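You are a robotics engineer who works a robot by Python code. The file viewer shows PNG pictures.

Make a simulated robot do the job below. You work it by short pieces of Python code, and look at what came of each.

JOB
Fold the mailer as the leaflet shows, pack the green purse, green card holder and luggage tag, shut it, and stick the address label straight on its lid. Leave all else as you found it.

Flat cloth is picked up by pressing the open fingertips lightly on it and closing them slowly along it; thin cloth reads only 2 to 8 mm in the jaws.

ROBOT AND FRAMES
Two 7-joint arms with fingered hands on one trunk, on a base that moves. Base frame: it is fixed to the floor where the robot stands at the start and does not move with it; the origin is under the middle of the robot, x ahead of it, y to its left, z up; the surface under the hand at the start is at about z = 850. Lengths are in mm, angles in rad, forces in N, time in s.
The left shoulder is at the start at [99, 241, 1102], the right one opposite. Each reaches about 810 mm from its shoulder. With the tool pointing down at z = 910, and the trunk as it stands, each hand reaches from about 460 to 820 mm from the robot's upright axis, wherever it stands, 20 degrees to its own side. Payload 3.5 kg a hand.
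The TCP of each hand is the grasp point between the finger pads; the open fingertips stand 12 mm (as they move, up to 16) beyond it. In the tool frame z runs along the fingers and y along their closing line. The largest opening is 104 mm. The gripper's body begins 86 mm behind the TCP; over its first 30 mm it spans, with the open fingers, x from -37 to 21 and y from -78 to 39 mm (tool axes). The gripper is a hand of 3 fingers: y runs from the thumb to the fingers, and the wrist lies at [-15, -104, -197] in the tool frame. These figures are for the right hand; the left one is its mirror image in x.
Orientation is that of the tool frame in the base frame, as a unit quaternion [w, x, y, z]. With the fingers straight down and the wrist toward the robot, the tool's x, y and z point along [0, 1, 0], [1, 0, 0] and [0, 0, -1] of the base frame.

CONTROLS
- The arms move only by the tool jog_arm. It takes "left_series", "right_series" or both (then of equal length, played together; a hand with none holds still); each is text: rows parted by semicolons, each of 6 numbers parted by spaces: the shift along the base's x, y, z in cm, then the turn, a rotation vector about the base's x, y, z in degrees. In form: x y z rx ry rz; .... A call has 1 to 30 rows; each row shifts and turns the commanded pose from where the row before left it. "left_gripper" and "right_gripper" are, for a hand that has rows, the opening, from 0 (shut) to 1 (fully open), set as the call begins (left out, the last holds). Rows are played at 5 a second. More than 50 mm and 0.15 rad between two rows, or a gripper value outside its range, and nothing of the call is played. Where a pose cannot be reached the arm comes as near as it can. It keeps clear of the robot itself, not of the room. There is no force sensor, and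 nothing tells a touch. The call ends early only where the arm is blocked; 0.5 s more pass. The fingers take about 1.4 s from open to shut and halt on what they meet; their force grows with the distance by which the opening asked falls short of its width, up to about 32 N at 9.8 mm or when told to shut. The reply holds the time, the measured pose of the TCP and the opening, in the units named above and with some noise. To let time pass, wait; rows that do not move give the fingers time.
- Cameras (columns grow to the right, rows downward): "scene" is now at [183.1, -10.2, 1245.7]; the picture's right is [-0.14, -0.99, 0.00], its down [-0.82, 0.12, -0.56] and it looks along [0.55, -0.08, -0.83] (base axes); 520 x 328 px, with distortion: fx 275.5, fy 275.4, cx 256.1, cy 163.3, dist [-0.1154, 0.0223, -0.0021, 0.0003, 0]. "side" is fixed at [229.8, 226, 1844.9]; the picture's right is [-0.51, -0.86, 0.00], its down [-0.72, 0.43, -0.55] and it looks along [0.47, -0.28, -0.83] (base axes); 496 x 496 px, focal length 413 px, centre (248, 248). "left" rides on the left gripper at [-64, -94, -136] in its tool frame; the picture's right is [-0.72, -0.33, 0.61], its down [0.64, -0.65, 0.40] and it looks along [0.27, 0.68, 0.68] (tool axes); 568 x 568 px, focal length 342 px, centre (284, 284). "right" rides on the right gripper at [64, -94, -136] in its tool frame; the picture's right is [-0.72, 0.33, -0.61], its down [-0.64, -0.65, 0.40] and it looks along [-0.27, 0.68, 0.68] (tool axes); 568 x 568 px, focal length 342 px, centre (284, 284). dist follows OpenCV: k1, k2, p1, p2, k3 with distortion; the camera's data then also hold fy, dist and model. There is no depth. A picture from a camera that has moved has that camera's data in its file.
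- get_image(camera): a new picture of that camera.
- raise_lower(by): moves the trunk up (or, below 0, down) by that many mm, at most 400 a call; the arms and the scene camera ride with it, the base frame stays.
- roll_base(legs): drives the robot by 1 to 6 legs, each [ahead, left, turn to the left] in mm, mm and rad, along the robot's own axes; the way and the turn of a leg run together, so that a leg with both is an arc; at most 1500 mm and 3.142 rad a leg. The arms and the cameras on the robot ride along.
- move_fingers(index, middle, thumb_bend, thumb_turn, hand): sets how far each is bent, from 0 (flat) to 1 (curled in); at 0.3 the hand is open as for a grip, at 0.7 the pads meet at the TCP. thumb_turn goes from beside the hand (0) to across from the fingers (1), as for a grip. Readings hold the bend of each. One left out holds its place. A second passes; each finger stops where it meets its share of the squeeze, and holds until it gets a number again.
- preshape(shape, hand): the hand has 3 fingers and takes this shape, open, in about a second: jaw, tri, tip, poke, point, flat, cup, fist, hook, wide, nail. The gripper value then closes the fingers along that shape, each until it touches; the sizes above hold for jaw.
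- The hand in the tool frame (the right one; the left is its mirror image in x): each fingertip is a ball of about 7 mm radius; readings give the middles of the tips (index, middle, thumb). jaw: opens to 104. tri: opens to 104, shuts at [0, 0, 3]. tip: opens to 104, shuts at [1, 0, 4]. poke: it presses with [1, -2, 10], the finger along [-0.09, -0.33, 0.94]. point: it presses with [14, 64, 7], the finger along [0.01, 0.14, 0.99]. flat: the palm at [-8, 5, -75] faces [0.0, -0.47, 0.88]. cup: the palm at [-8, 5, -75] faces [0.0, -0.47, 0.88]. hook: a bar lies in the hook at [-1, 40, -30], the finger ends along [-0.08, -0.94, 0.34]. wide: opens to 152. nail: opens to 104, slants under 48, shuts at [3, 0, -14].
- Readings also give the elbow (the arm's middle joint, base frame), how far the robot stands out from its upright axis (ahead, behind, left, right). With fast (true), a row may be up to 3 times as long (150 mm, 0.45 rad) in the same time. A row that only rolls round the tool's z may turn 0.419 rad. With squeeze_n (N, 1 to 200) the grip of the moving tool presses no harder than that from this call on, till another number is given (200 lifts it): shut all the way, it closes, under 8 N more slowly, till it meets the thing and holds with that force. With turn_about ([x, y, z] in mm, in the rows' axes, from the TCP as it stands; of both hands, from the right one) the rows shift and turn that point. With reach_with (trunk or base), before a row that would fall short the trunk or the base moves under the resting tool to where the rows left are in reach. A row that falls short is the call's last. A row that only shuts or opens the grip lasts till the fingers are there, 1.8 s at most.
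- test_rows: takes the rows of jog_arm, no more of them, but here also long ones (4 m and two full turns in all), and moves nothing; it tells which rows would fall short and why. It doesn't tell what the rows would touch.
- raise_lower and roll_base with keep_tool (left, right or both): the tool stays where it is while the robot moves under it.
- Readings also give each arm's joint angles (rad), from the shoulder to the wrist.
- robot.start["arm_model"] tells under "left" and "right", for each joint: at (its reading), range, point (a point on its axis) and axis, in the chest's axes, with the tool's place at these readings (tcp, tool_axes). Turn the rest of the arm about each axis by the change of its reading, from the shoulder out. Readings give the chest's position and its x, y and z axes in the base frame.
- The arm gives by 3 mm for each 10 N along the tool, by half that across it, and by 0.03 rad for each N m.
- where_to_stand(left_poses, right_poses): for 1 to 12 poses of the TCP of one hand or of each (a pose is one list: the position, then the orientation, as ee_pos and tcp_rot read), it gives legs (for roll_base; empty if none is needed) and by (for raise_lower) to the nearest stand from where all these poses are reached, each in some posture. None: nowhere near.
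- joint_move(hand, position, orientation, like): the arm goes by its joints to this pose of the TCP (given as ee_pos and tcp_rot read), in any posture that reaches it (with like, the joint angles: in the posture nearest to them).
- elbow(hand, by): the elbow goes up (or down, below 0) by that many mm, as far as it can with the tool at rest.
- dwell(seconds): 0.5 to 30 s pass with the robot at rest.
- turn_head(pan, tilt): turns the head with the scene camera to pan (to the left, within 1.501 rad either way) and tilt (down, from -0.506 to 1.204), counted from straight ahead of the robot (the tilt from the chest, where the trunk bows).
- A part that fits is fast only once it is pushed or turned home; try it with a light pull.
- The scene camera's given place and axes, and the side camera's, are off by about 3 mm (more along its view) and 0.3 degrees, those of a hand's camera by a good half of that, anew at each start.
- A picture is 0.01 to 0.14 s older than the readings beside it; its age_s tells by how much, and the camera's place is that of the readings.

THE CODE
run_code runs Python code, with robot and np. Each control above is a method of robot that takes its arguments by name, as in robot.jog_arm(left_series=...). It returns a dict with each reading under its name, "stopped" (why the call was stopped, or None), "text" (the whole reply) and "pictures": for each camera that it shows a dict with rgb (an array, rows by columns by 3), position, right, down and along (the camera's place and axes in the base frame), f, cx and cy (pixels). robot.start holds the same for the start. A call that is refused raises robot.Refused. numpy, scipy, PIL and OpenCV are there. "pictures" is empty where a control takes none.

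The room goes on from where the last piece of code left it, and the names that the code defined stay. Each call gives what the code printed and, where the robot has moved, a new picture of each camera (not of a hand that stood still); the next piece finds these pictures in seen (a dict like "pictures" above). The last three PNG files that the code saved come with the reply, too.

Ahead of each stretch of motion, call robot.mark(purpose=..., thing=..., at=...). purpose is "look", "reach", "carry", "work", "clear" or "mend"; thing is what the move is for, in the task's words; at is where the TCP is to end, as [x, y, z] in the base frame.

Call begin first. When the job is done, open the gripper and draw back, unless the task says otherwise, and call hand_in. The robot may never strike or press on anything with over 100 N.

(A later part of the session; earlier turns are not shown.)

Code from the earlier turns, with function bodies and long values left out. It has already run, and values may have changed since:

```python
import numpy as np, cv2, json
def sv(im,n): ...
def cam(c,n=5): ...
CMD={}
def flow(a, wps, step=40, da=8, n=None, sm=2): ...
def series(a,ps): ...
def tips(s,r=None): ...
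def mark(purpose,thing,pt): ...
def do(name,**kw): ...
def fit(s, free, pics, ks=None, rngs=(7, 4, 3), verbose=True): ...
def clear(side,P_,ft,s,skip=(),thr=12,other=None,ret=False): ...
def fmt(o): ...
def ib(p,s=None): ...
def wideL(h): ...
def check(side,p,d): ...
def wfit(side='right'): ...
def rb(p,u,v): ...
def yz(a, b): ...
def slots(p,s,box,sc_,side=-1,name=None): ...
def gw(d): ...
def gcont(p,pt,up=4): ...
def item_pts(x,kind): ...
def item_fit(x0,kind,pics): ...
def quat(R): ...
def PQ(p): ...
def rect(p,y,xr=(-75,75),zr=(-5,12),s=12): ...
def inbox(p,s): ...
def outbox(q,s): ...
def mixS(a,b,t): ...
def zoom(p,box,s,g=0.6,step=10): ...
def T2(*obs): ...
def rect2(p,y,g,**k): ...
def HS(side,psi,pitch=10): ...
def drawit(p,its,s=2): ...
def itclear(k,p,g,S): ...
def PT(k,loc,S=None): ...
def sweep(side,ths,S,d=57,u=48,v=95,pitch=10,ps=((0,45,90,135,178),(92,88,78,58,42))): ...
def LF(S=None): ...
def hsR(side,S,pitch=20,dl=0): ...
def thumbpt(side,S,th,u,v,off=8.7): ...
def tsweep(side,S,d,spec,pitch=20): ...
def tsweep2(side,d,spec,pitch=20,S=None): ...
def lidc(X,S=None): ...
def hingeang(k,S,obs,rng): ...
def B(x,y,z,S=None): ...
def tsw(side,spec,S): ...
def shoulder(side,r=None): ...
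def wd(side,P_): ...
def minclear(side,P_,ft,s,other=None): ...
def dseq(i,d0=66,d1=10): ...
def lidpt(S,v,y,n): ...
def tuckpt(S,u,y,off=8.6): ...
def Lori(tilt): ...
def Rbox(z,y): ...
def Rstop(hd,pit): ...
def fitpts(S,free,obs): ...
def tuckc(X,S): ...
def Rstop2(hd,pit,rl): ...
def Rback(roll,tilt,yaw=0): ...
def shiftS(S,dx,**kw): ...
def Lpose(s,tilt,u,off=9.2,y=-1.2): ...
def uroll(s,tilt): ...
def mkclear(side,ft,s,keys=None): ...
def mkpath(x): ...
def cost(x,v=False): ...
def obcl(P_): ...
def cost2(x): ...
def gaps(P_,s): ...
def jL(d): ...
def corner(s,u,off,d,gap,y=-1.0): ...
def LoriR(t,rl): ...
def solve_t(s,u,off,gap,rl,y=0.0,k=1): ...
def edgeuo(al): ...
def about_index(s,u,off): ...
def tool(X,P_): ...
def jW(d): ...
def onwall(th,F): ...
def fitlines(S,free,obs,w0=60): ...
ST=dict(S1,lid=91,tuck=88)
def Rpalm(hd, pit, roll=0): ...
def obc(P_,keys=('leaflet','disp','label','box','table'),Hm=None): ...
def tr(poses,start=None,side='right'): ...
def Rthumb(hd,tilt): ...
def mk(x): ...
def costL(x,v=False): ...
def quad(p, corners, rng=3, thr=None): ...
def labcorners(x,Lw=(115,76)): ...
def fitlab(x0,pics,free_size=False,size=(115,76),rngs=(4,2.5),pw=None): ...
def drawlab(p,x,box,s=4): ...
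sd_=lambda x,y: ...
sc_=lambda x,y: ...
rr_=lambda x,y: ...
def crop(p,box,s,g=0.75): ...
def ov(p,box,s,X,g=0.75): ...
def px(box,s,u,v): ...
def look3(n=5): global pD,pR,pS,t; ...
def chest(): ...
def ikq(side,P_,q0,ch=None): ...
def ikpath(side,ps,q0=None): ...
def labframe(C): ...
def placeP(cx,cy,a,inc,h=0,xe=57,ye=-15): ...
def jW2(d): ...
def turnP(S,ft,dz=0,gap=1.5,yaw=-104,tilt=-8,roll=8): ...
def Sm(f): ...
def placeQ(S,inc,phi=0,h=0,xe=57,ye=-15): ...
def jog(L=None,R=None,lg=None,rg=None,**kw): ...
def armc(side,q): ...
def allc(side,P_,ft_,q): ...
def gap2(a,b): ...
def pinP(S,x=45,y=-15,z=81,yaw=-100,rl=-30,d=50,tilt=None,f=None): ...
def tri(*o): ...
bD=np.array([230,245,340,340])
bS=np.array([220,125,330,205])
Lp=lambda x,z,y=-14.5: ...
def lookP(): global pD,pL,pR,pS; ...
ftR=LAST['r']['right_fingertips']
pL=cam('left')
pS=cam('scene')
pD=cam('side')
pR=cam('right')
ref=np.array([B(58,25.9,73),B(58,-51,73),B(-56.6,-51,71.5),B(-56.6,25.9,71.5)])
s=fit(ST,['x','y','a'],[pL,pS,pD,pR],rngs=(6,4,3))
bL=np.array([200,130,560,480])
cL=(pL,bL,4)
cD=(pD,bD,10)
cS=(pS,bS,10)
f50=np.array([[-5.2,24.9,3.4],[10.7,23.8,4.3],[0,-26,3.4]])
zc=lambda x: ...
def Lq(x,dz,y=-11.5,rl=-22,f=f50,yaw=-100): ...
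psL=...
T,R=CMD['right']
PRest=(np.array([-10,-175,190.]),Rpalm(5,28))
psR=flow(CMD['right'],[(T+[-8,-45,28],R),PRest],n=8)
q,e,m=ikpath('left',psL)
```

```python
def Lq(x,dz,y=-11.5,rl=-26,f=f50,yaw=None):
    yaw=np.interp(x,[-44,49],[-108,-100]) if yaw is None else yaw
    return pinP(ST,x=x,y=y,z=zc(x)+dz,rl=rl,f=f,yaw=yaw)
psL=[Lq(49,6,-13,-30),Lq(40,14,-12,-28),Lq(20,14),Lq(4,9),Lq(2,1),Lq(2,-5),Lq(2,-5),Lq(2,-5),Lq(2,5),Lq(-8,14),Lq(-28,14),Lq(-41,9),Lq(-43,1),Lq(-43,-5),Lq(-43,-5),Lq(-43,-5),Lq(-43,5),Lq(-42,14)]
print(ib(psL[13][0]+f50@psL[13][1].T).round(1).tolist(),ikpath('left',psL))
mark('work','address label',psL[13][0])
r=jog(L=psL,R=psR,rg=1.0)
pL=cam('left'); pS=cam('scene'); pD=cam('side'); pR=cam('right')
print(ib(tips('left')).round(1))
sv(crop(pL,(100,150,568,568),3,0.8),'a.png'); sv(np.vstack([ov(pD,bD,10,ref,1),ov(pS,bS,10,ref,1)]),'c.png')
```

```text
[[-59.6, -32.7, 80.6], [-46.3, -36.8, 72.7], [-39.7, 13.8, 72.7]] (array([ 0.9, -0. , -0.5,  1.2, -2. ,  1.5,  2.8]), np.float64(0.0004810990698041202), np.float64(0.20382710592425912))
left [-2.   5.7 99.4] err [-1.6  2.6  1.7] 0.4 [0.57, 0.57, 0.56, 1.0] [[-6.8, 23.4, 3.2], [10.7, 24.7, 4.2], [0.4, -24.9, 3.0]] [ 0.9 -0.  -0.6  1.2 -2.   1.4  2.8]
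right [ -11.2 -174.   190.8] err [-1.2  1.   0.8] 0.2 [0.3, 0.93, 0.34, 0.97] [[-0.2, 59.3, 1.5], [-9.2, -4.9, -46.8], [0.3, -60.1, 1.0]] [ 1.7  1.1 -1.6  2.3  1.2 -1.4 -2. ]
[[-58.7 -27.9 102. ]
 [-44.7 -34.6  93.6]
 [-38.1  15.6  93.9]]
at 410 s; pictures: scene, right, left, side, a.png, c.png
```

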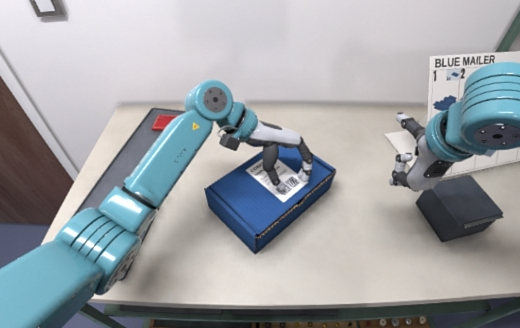

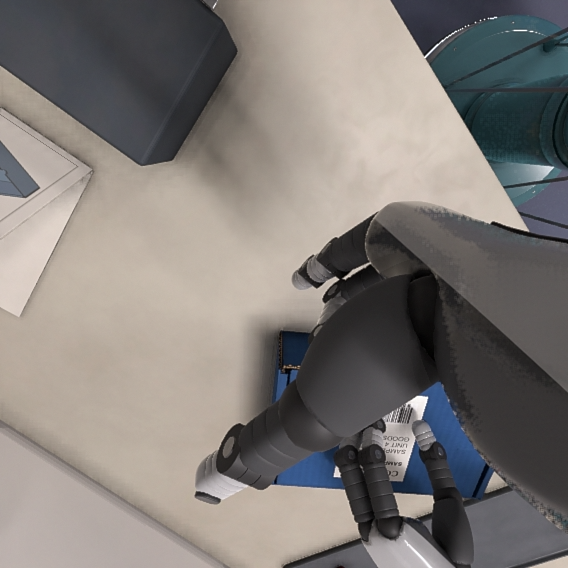

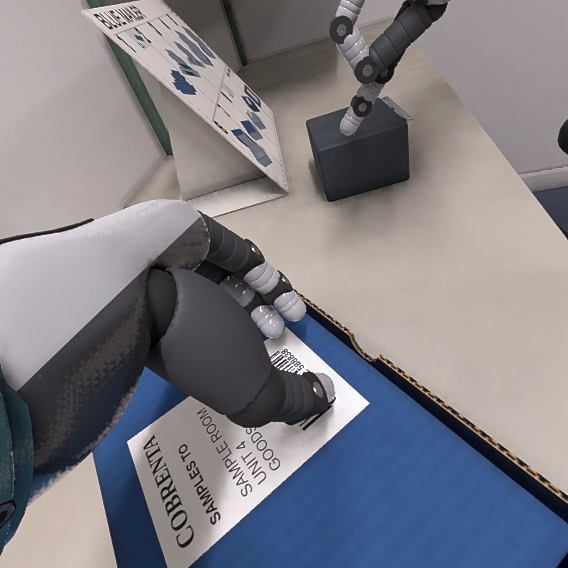

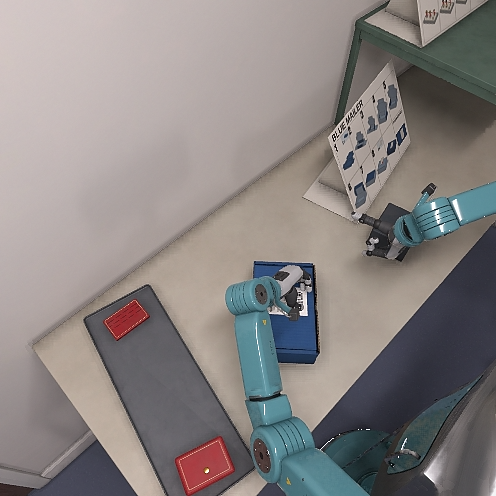

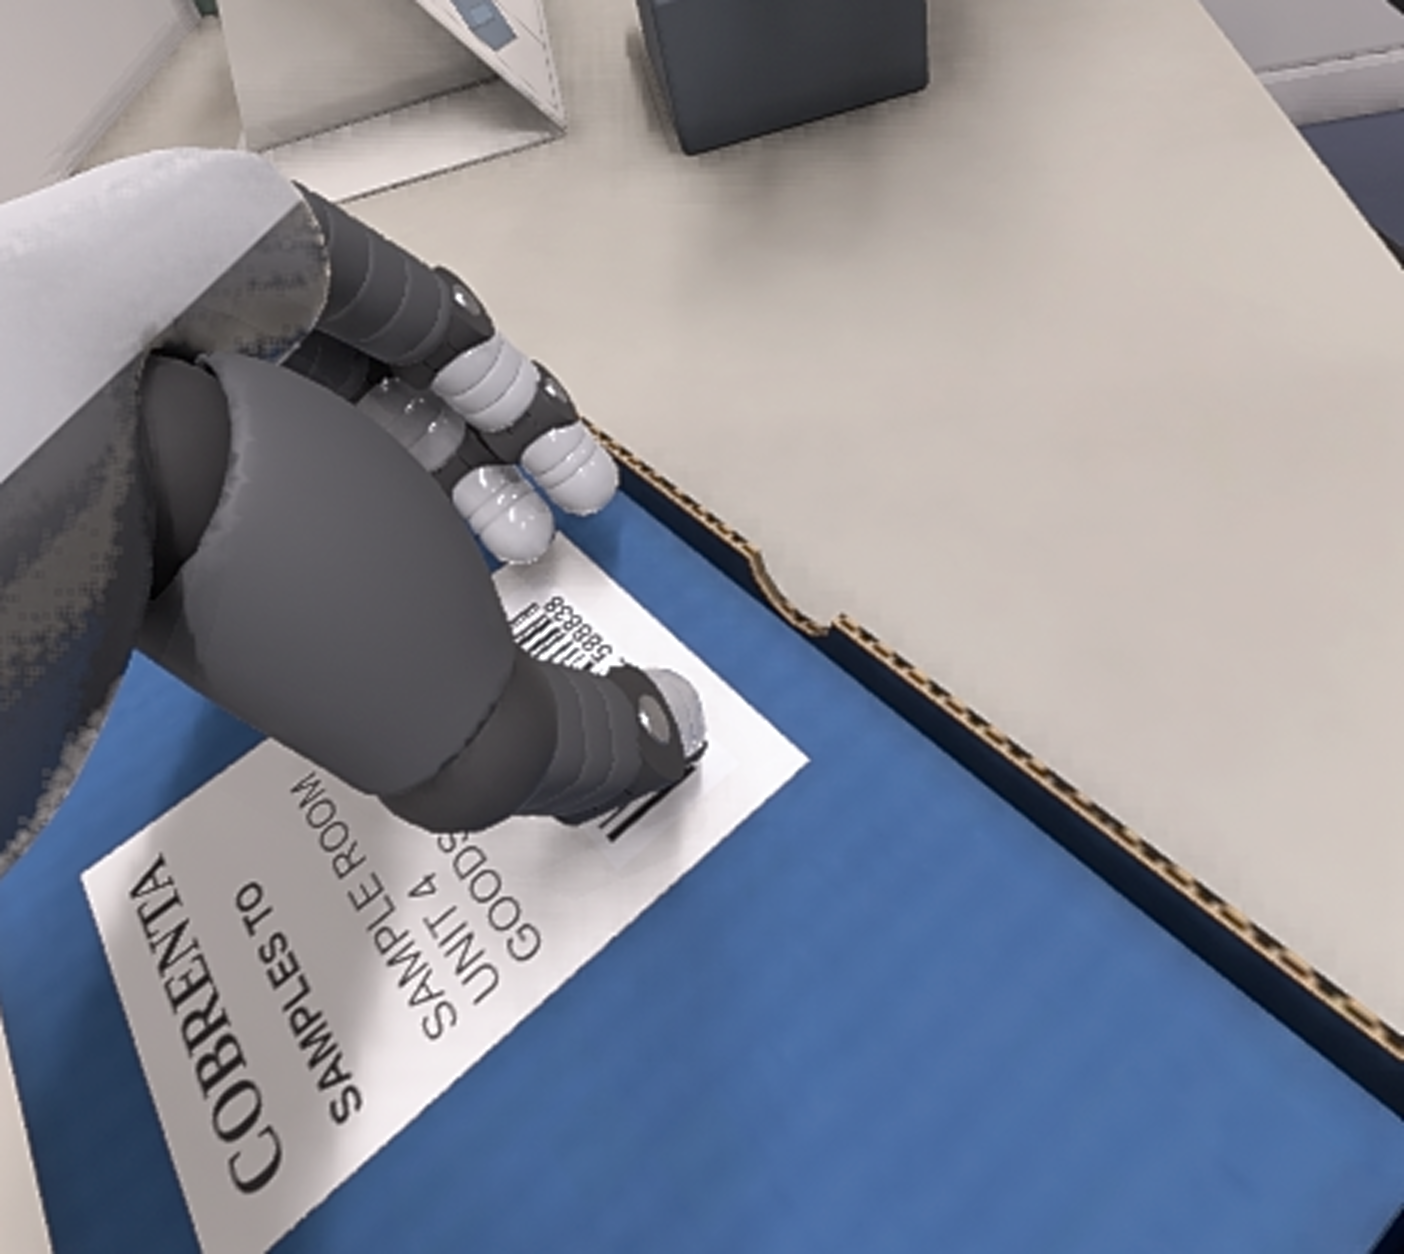

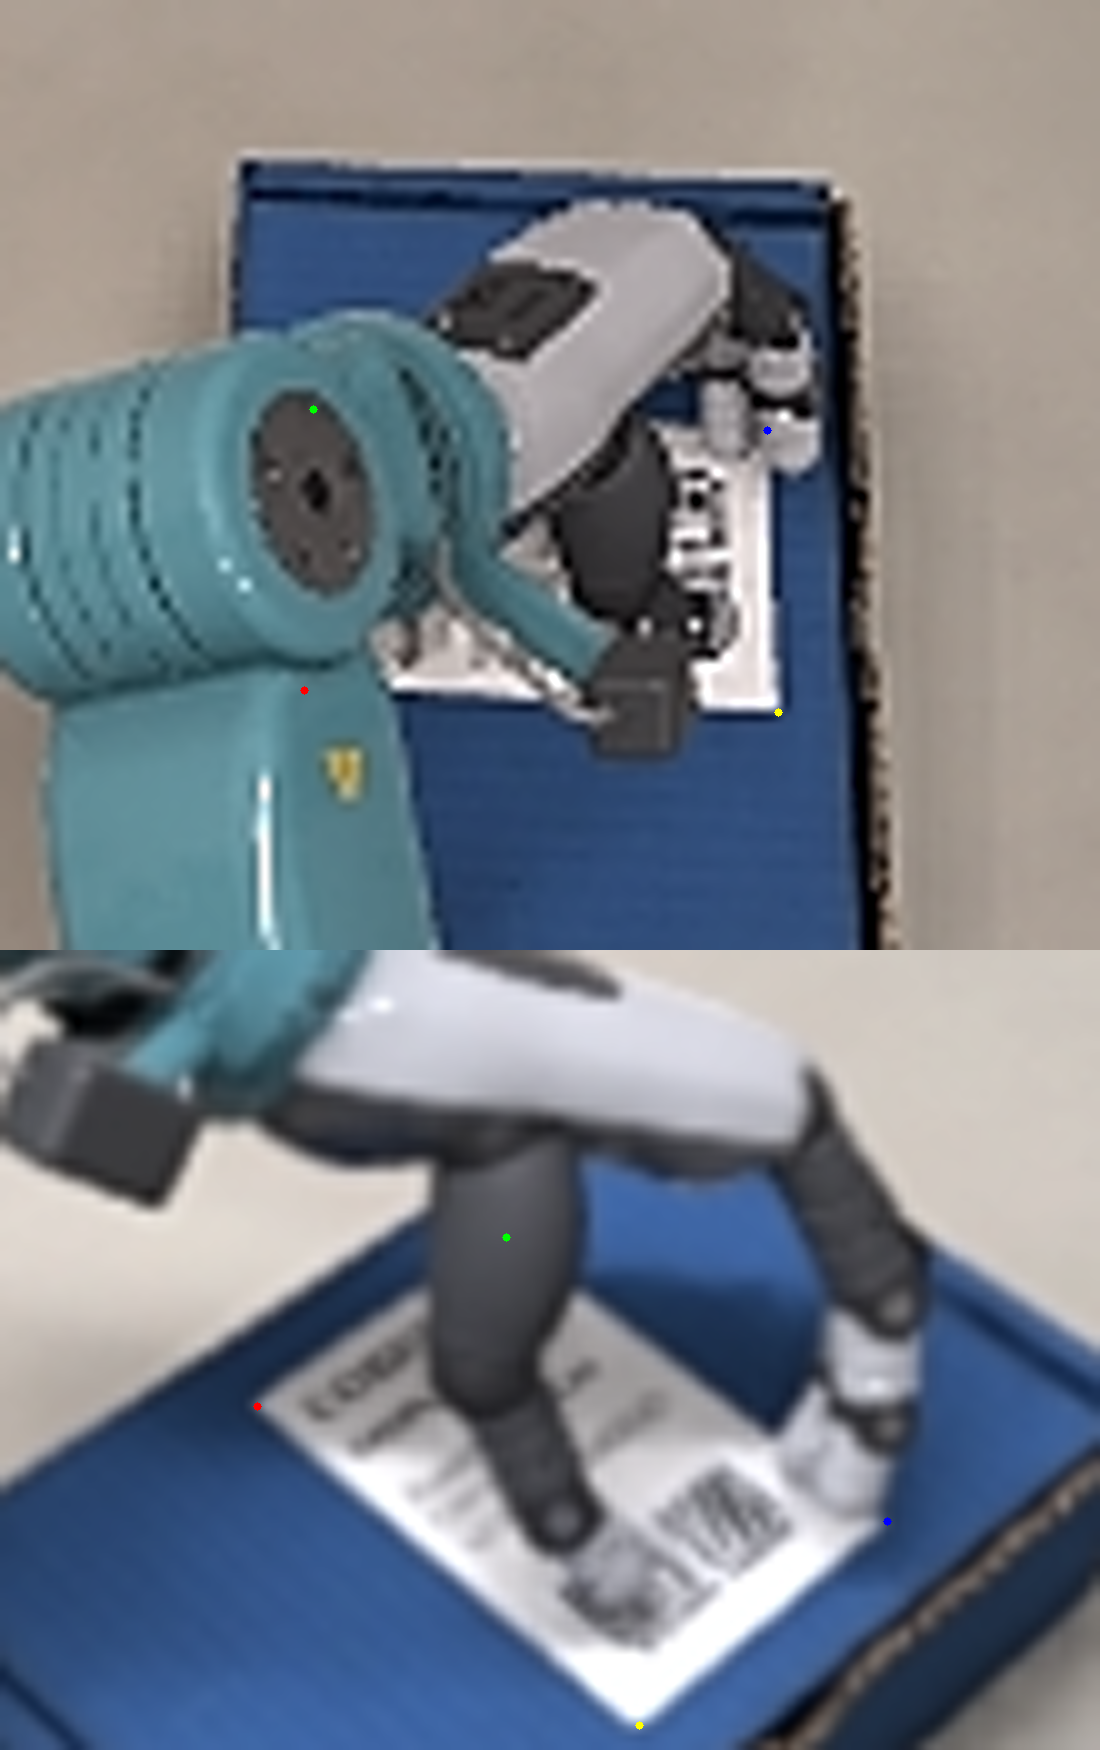

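```python
yc=12.5; dp=-6.5
def P3(x): return [Lq(x,1,yc),Lq(x,dp,yc),Lq(x,dp,yc),Lq(x,dp,yc),Lq(x,4,yc)]
psL=[Lq(-39,12,yc-6)]+P3(-37)+[Lq(-26,12,yc),Lq(-7,10,yc)]+P3(1)+[Lq(11,12,yc),Lq(30,10,yc)]+P3(38)+[Lq(38,20,yc+2)]
print(len(psL),tr(psL,side='left')); print(ib(psL[2][0]+f50@psL[2][1].T).round(1).tolist())
mark('work','address label',psL[-3][0])
r=jog(L=psL)
pL=cam('left'); pS=cam('scene'); pD=cam('side'); pR=cam('right')
sv(crop(pL,(100,150,568,568),3,0.8),'a.png'); sv(np.vstack([ov(pD,bD,10,ref,1),ov(pS,bS,10,ref,1)]),'c.png')
```

```text
21 every row is in reach
[[-53.4, -8.9, 79.3], [-40.1, -12.8, 71.4], [-33.9, 37.8, 71.4]]
left [ 40.2  75.6 107.6] err [-0.6 -0.7  1.3] 0.5 [0.57, 0.56, 0.55, 1.0] [[-6.8, 23.4, 3.2], [10.7, 24.7, 4.2], [-0.1, -26.8, 2.0]] [ 1.   0.1 -0.5  1.2 -1.9  1.5  2.8]
at 415 s; pictures: scene, left, side, a.png, c.png
```

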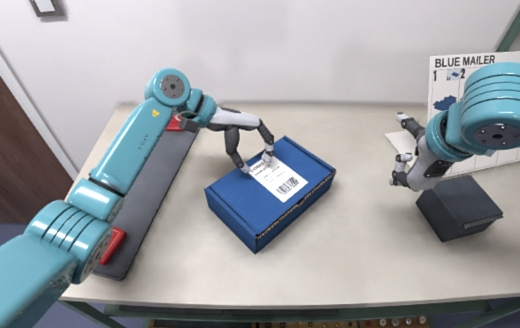

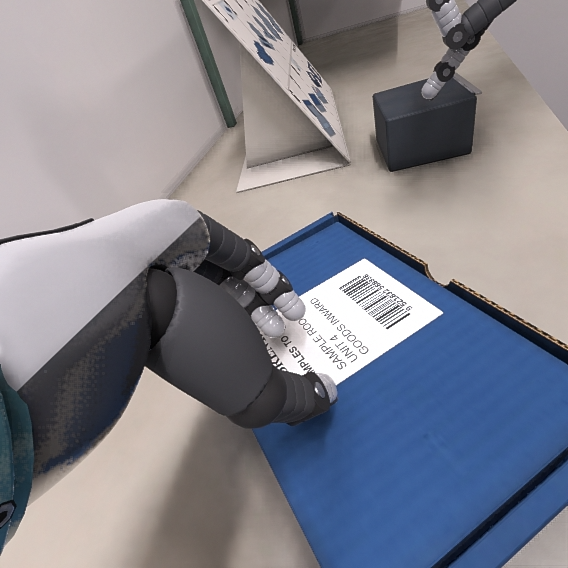

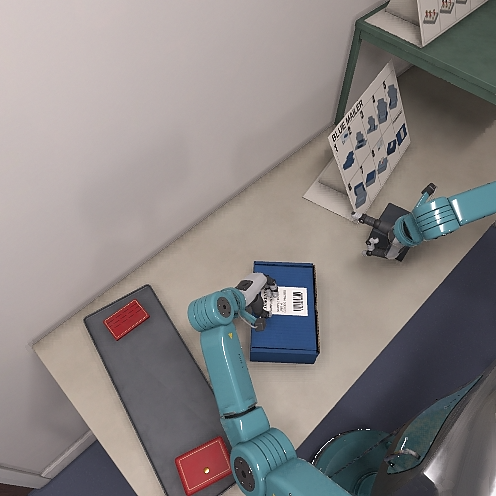

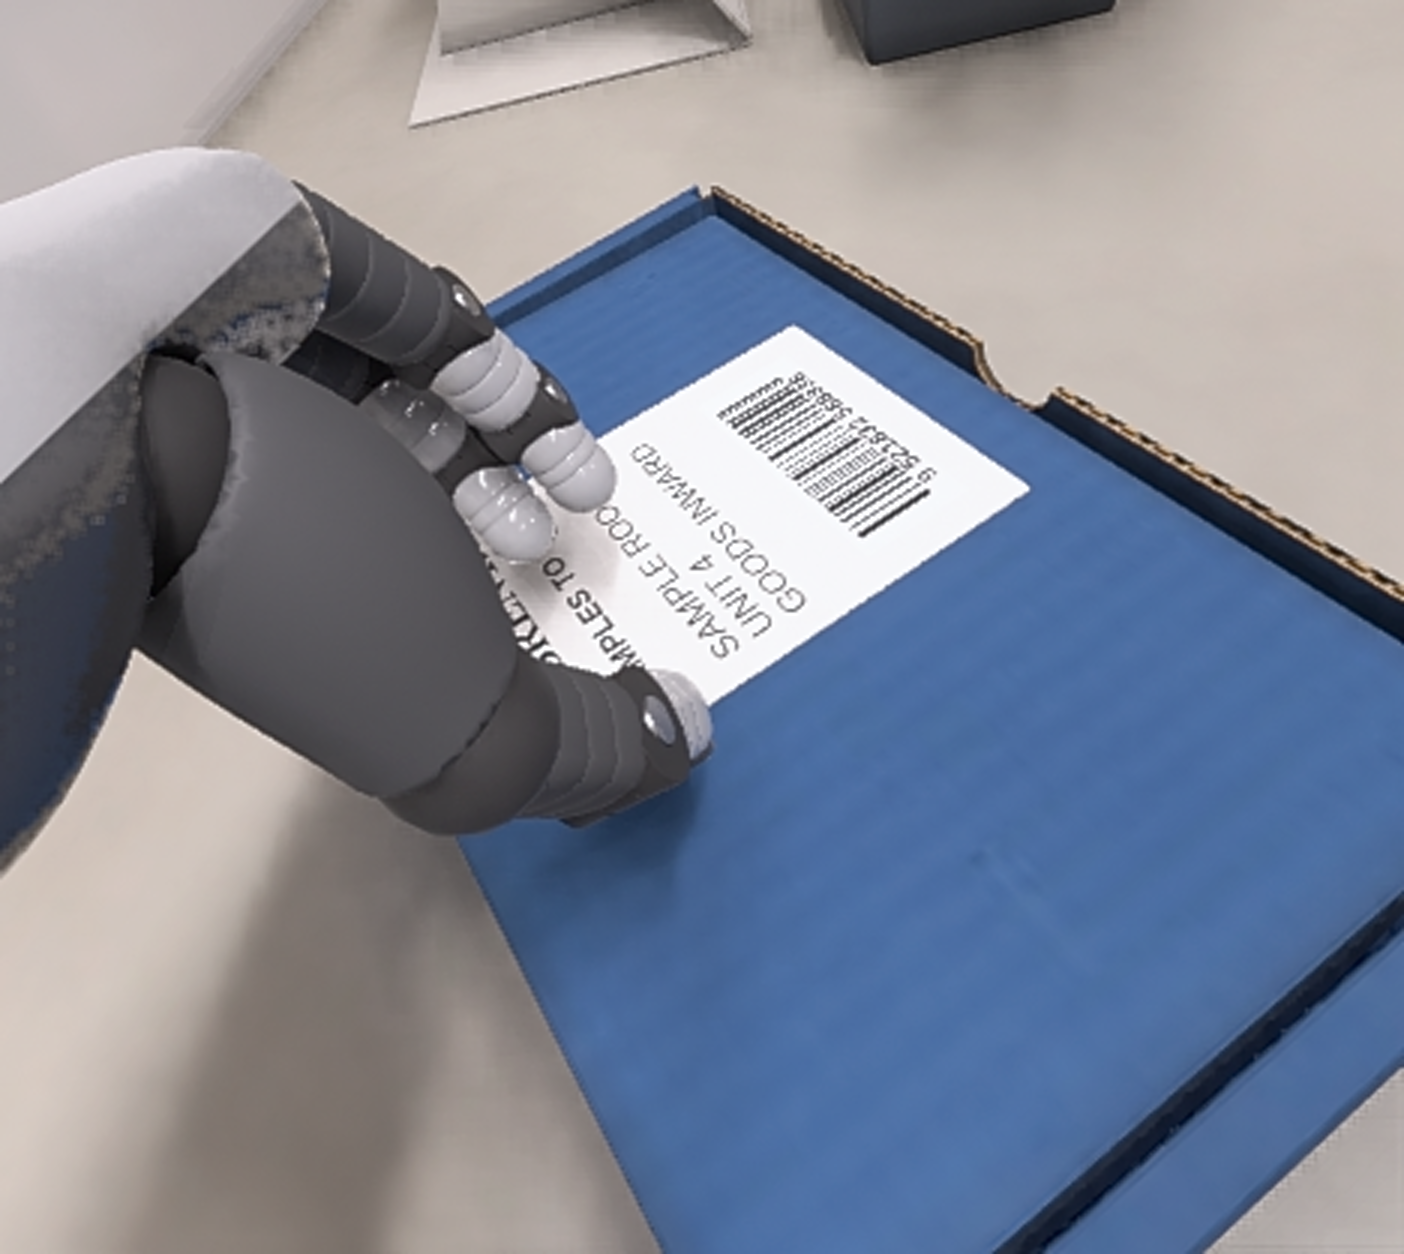

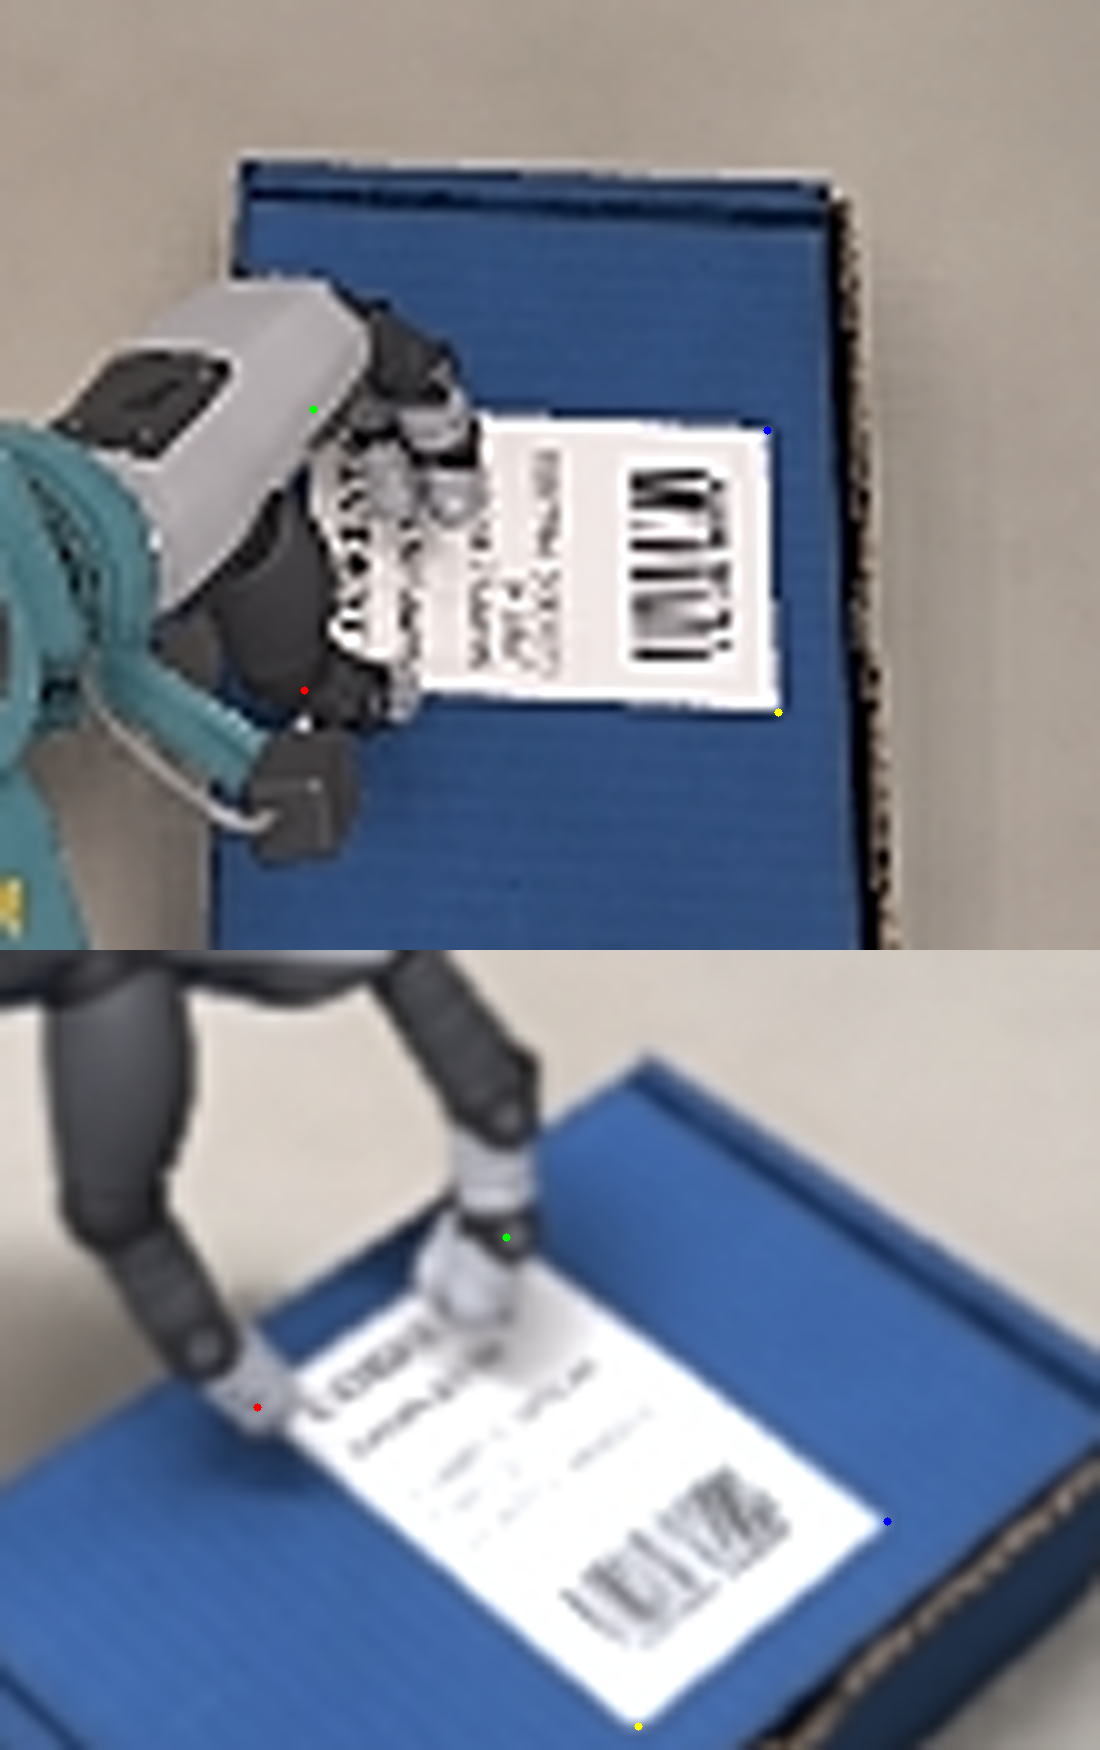

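```python
T,R=CMD['left']
psL=flow(CMD['left'],[(T+[2,18,45],R),(np.array([30,175,205.]),R)],step=30)
q,e,m=ikpath('left',psL); print(q.round(2),e,m,armc('left',q)[7].round(),tr(psL,side='left'))
mark('clear','mailer',psL[-1][0])
r=jog(L=psL,lg=0.7)
r=do('dwell',seconds=1.0)
pL=cam('left',8); pS=cam('scene',8); pD=cam('side',8); pR=cam('right',8)
s=fit(ST,['x','y','a'],[pL,pS,pD],rngs=(6,4,3))
c=B(0,-11.5,72.5,s)
xl=fitlab([*c,s['a'],0,0],[pL,pS,pD],False,(114.6,76.6))
print('label in box',ib(xl[:3],s).round(1),'turn',round(xl[3]-s['a'],1),ib(labcorners(xl,xl[6:]),s).round(1).tolist())
p0=robot.start['pictures']['side']
sv(np.hstack([crop(p0,(0,0,496,496),1.9,1),crop(pD,(0,0,496,496),1.9,1)]),'a.png')
sv(crop(pS,(180,110,360,270),7,0.8),'b.png')
sv(crop(pL,(0,0,568,568),2,0.8),'c.png')
```

```text
[ 1.1  0.3 -0.3  1.4 -1.8  1.7  2.9] 0.0001235869961854 0.08787428526238461 [-180.  397.  218.   55.] every row is in reach
left [ 26.5 178.1 205.3] err [-3.5  3.1  0.3] 0.2 [0.32, 0.29, 0.34, 0.98] [[-6.0, 54.8, 3.8], [11.2, 61.7, 3.4], [-0.3, -61.6, 1.4]] [ 1.1  0.3 -0.3  1.4 -1.8  1.7  2.9]
1054 medres 0.68 {'x': '25.5+-0.1', 'y': '42.5+-0.1', 'a': '43.0+-0.1'}
[[24, 24, 24, 24], [24, 24, 24, 24], [24, 24, 24, 24]] res 0.21 [ 32.2  34.   74.3  43.5  -2.6   0.3 114.6  76.6]
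label in box [ -0.9 -10.8  74.3] turn 0.4 [[56.0, 27.9, 77.1], [-58.5, 27.0, 71.9], [-57.9, -49.5, 71.5], [56.6, -48.7, 76.7]]
at 417 s; pictures: scene, left, side, a.png, b.png, c.png
```

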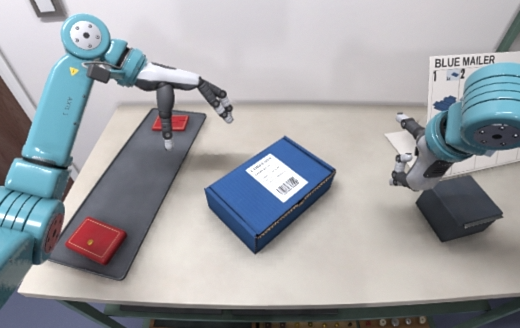

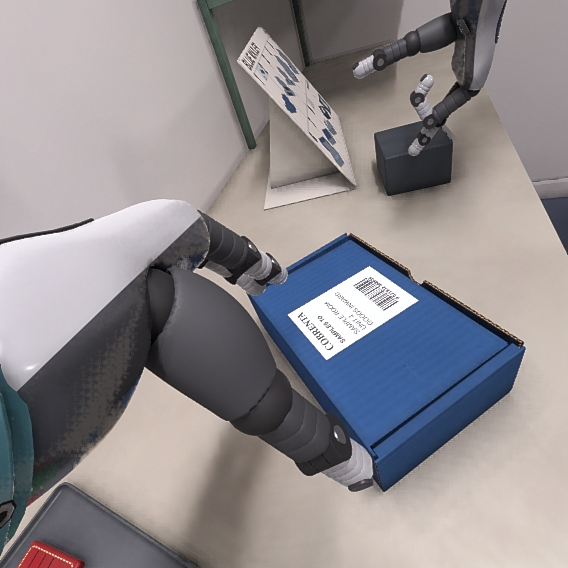

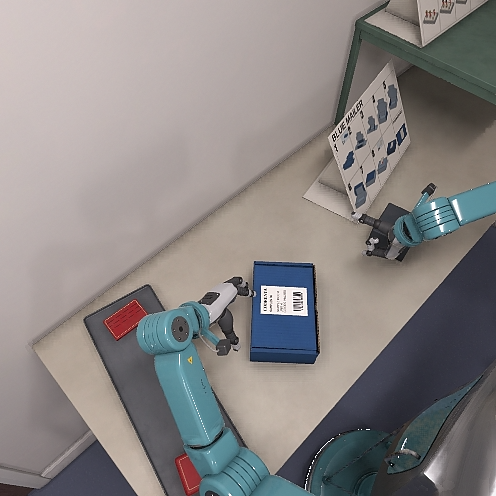

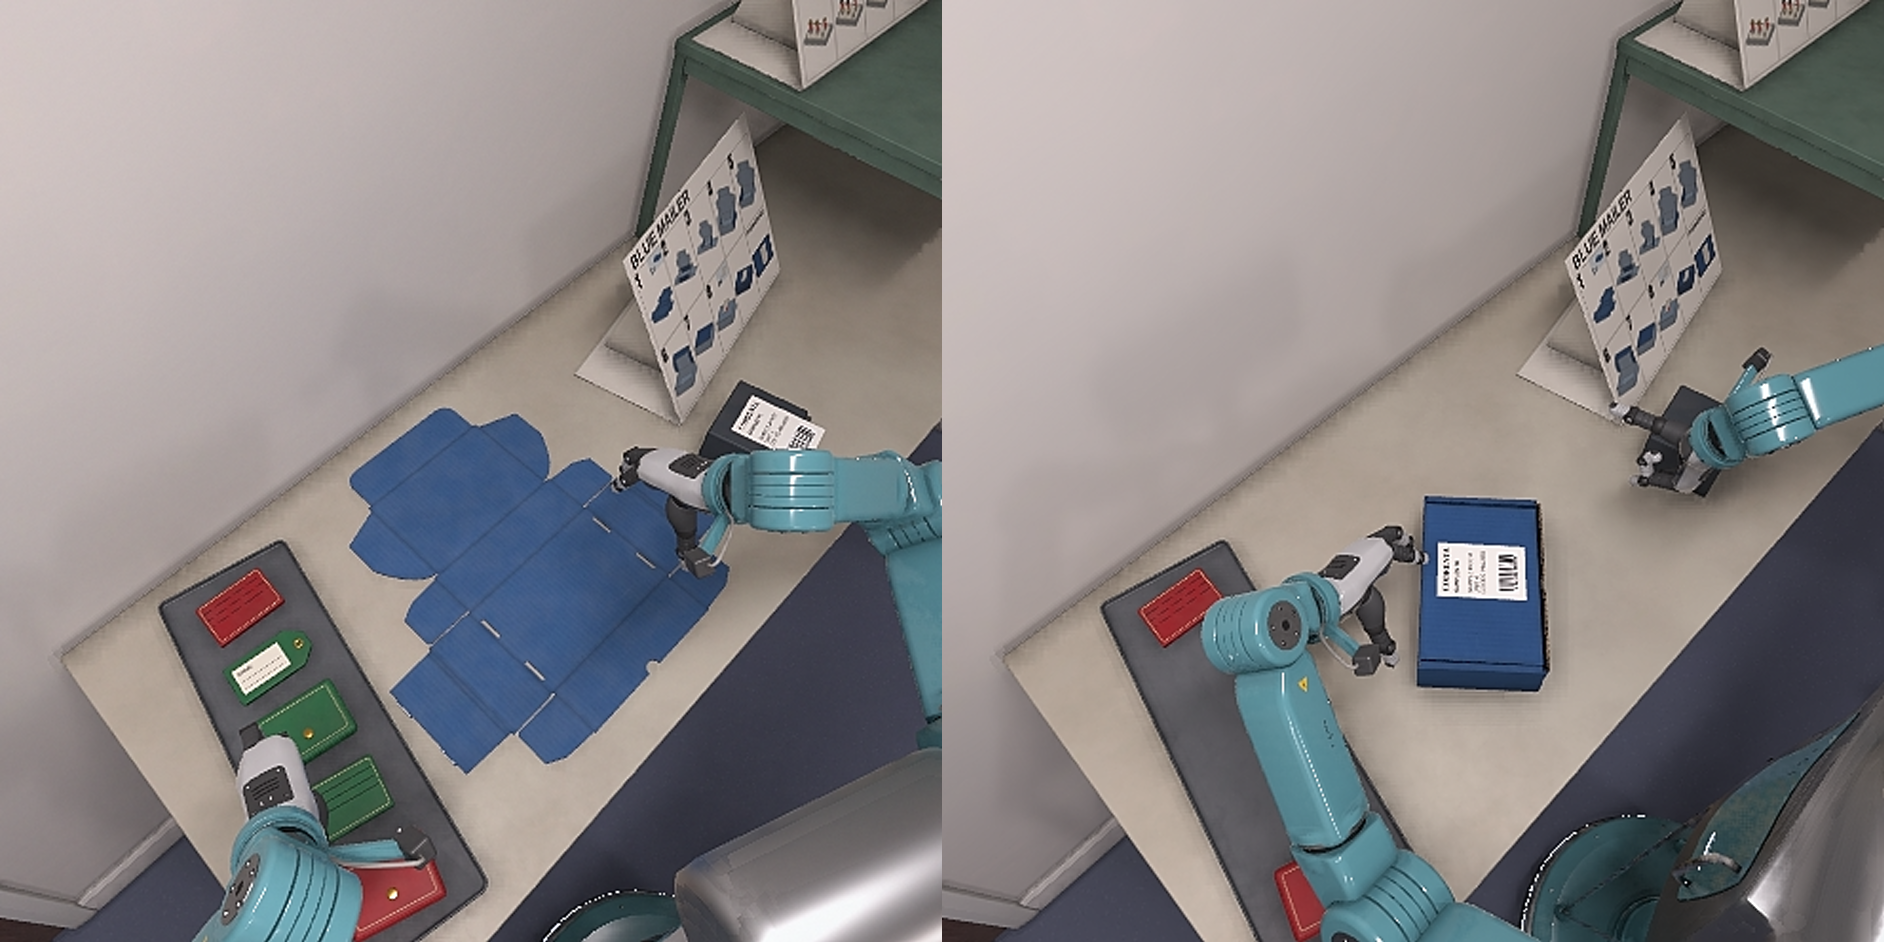

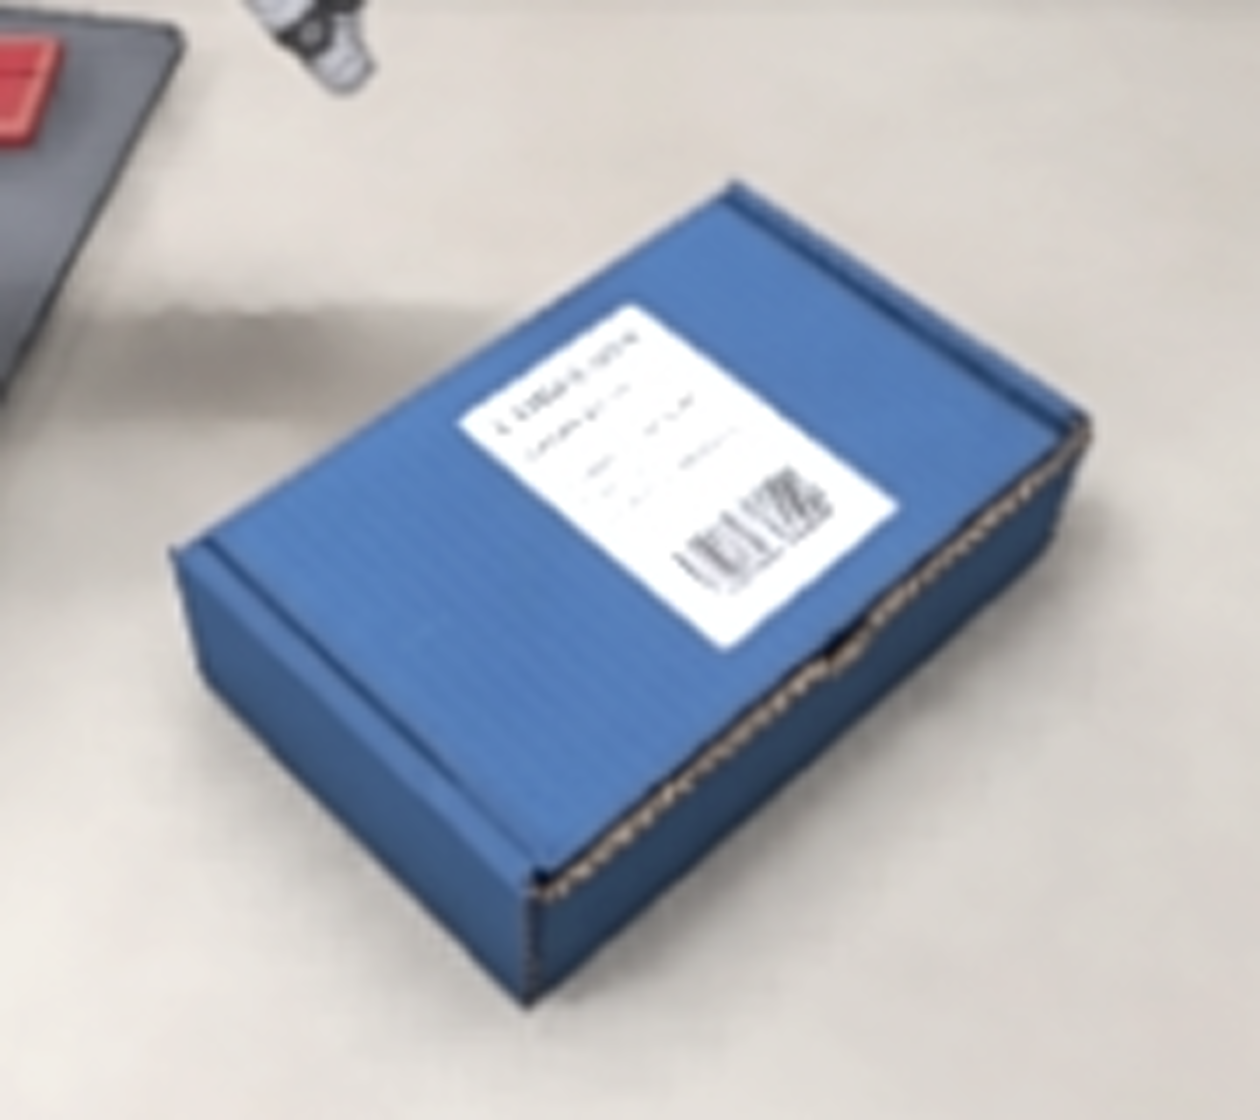

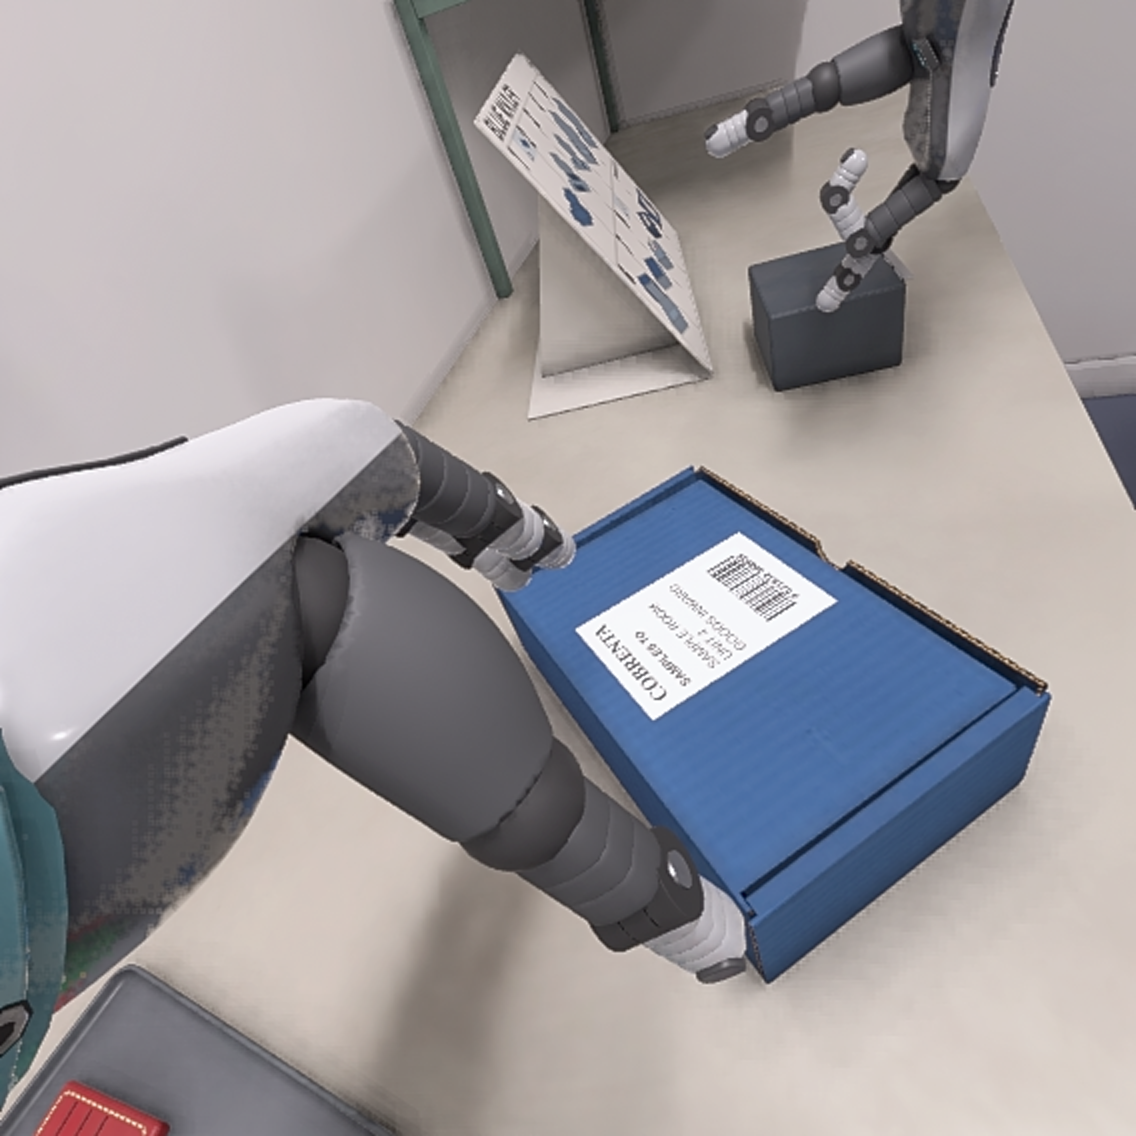

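Request:
hand_in()

```text
Handed in.
```

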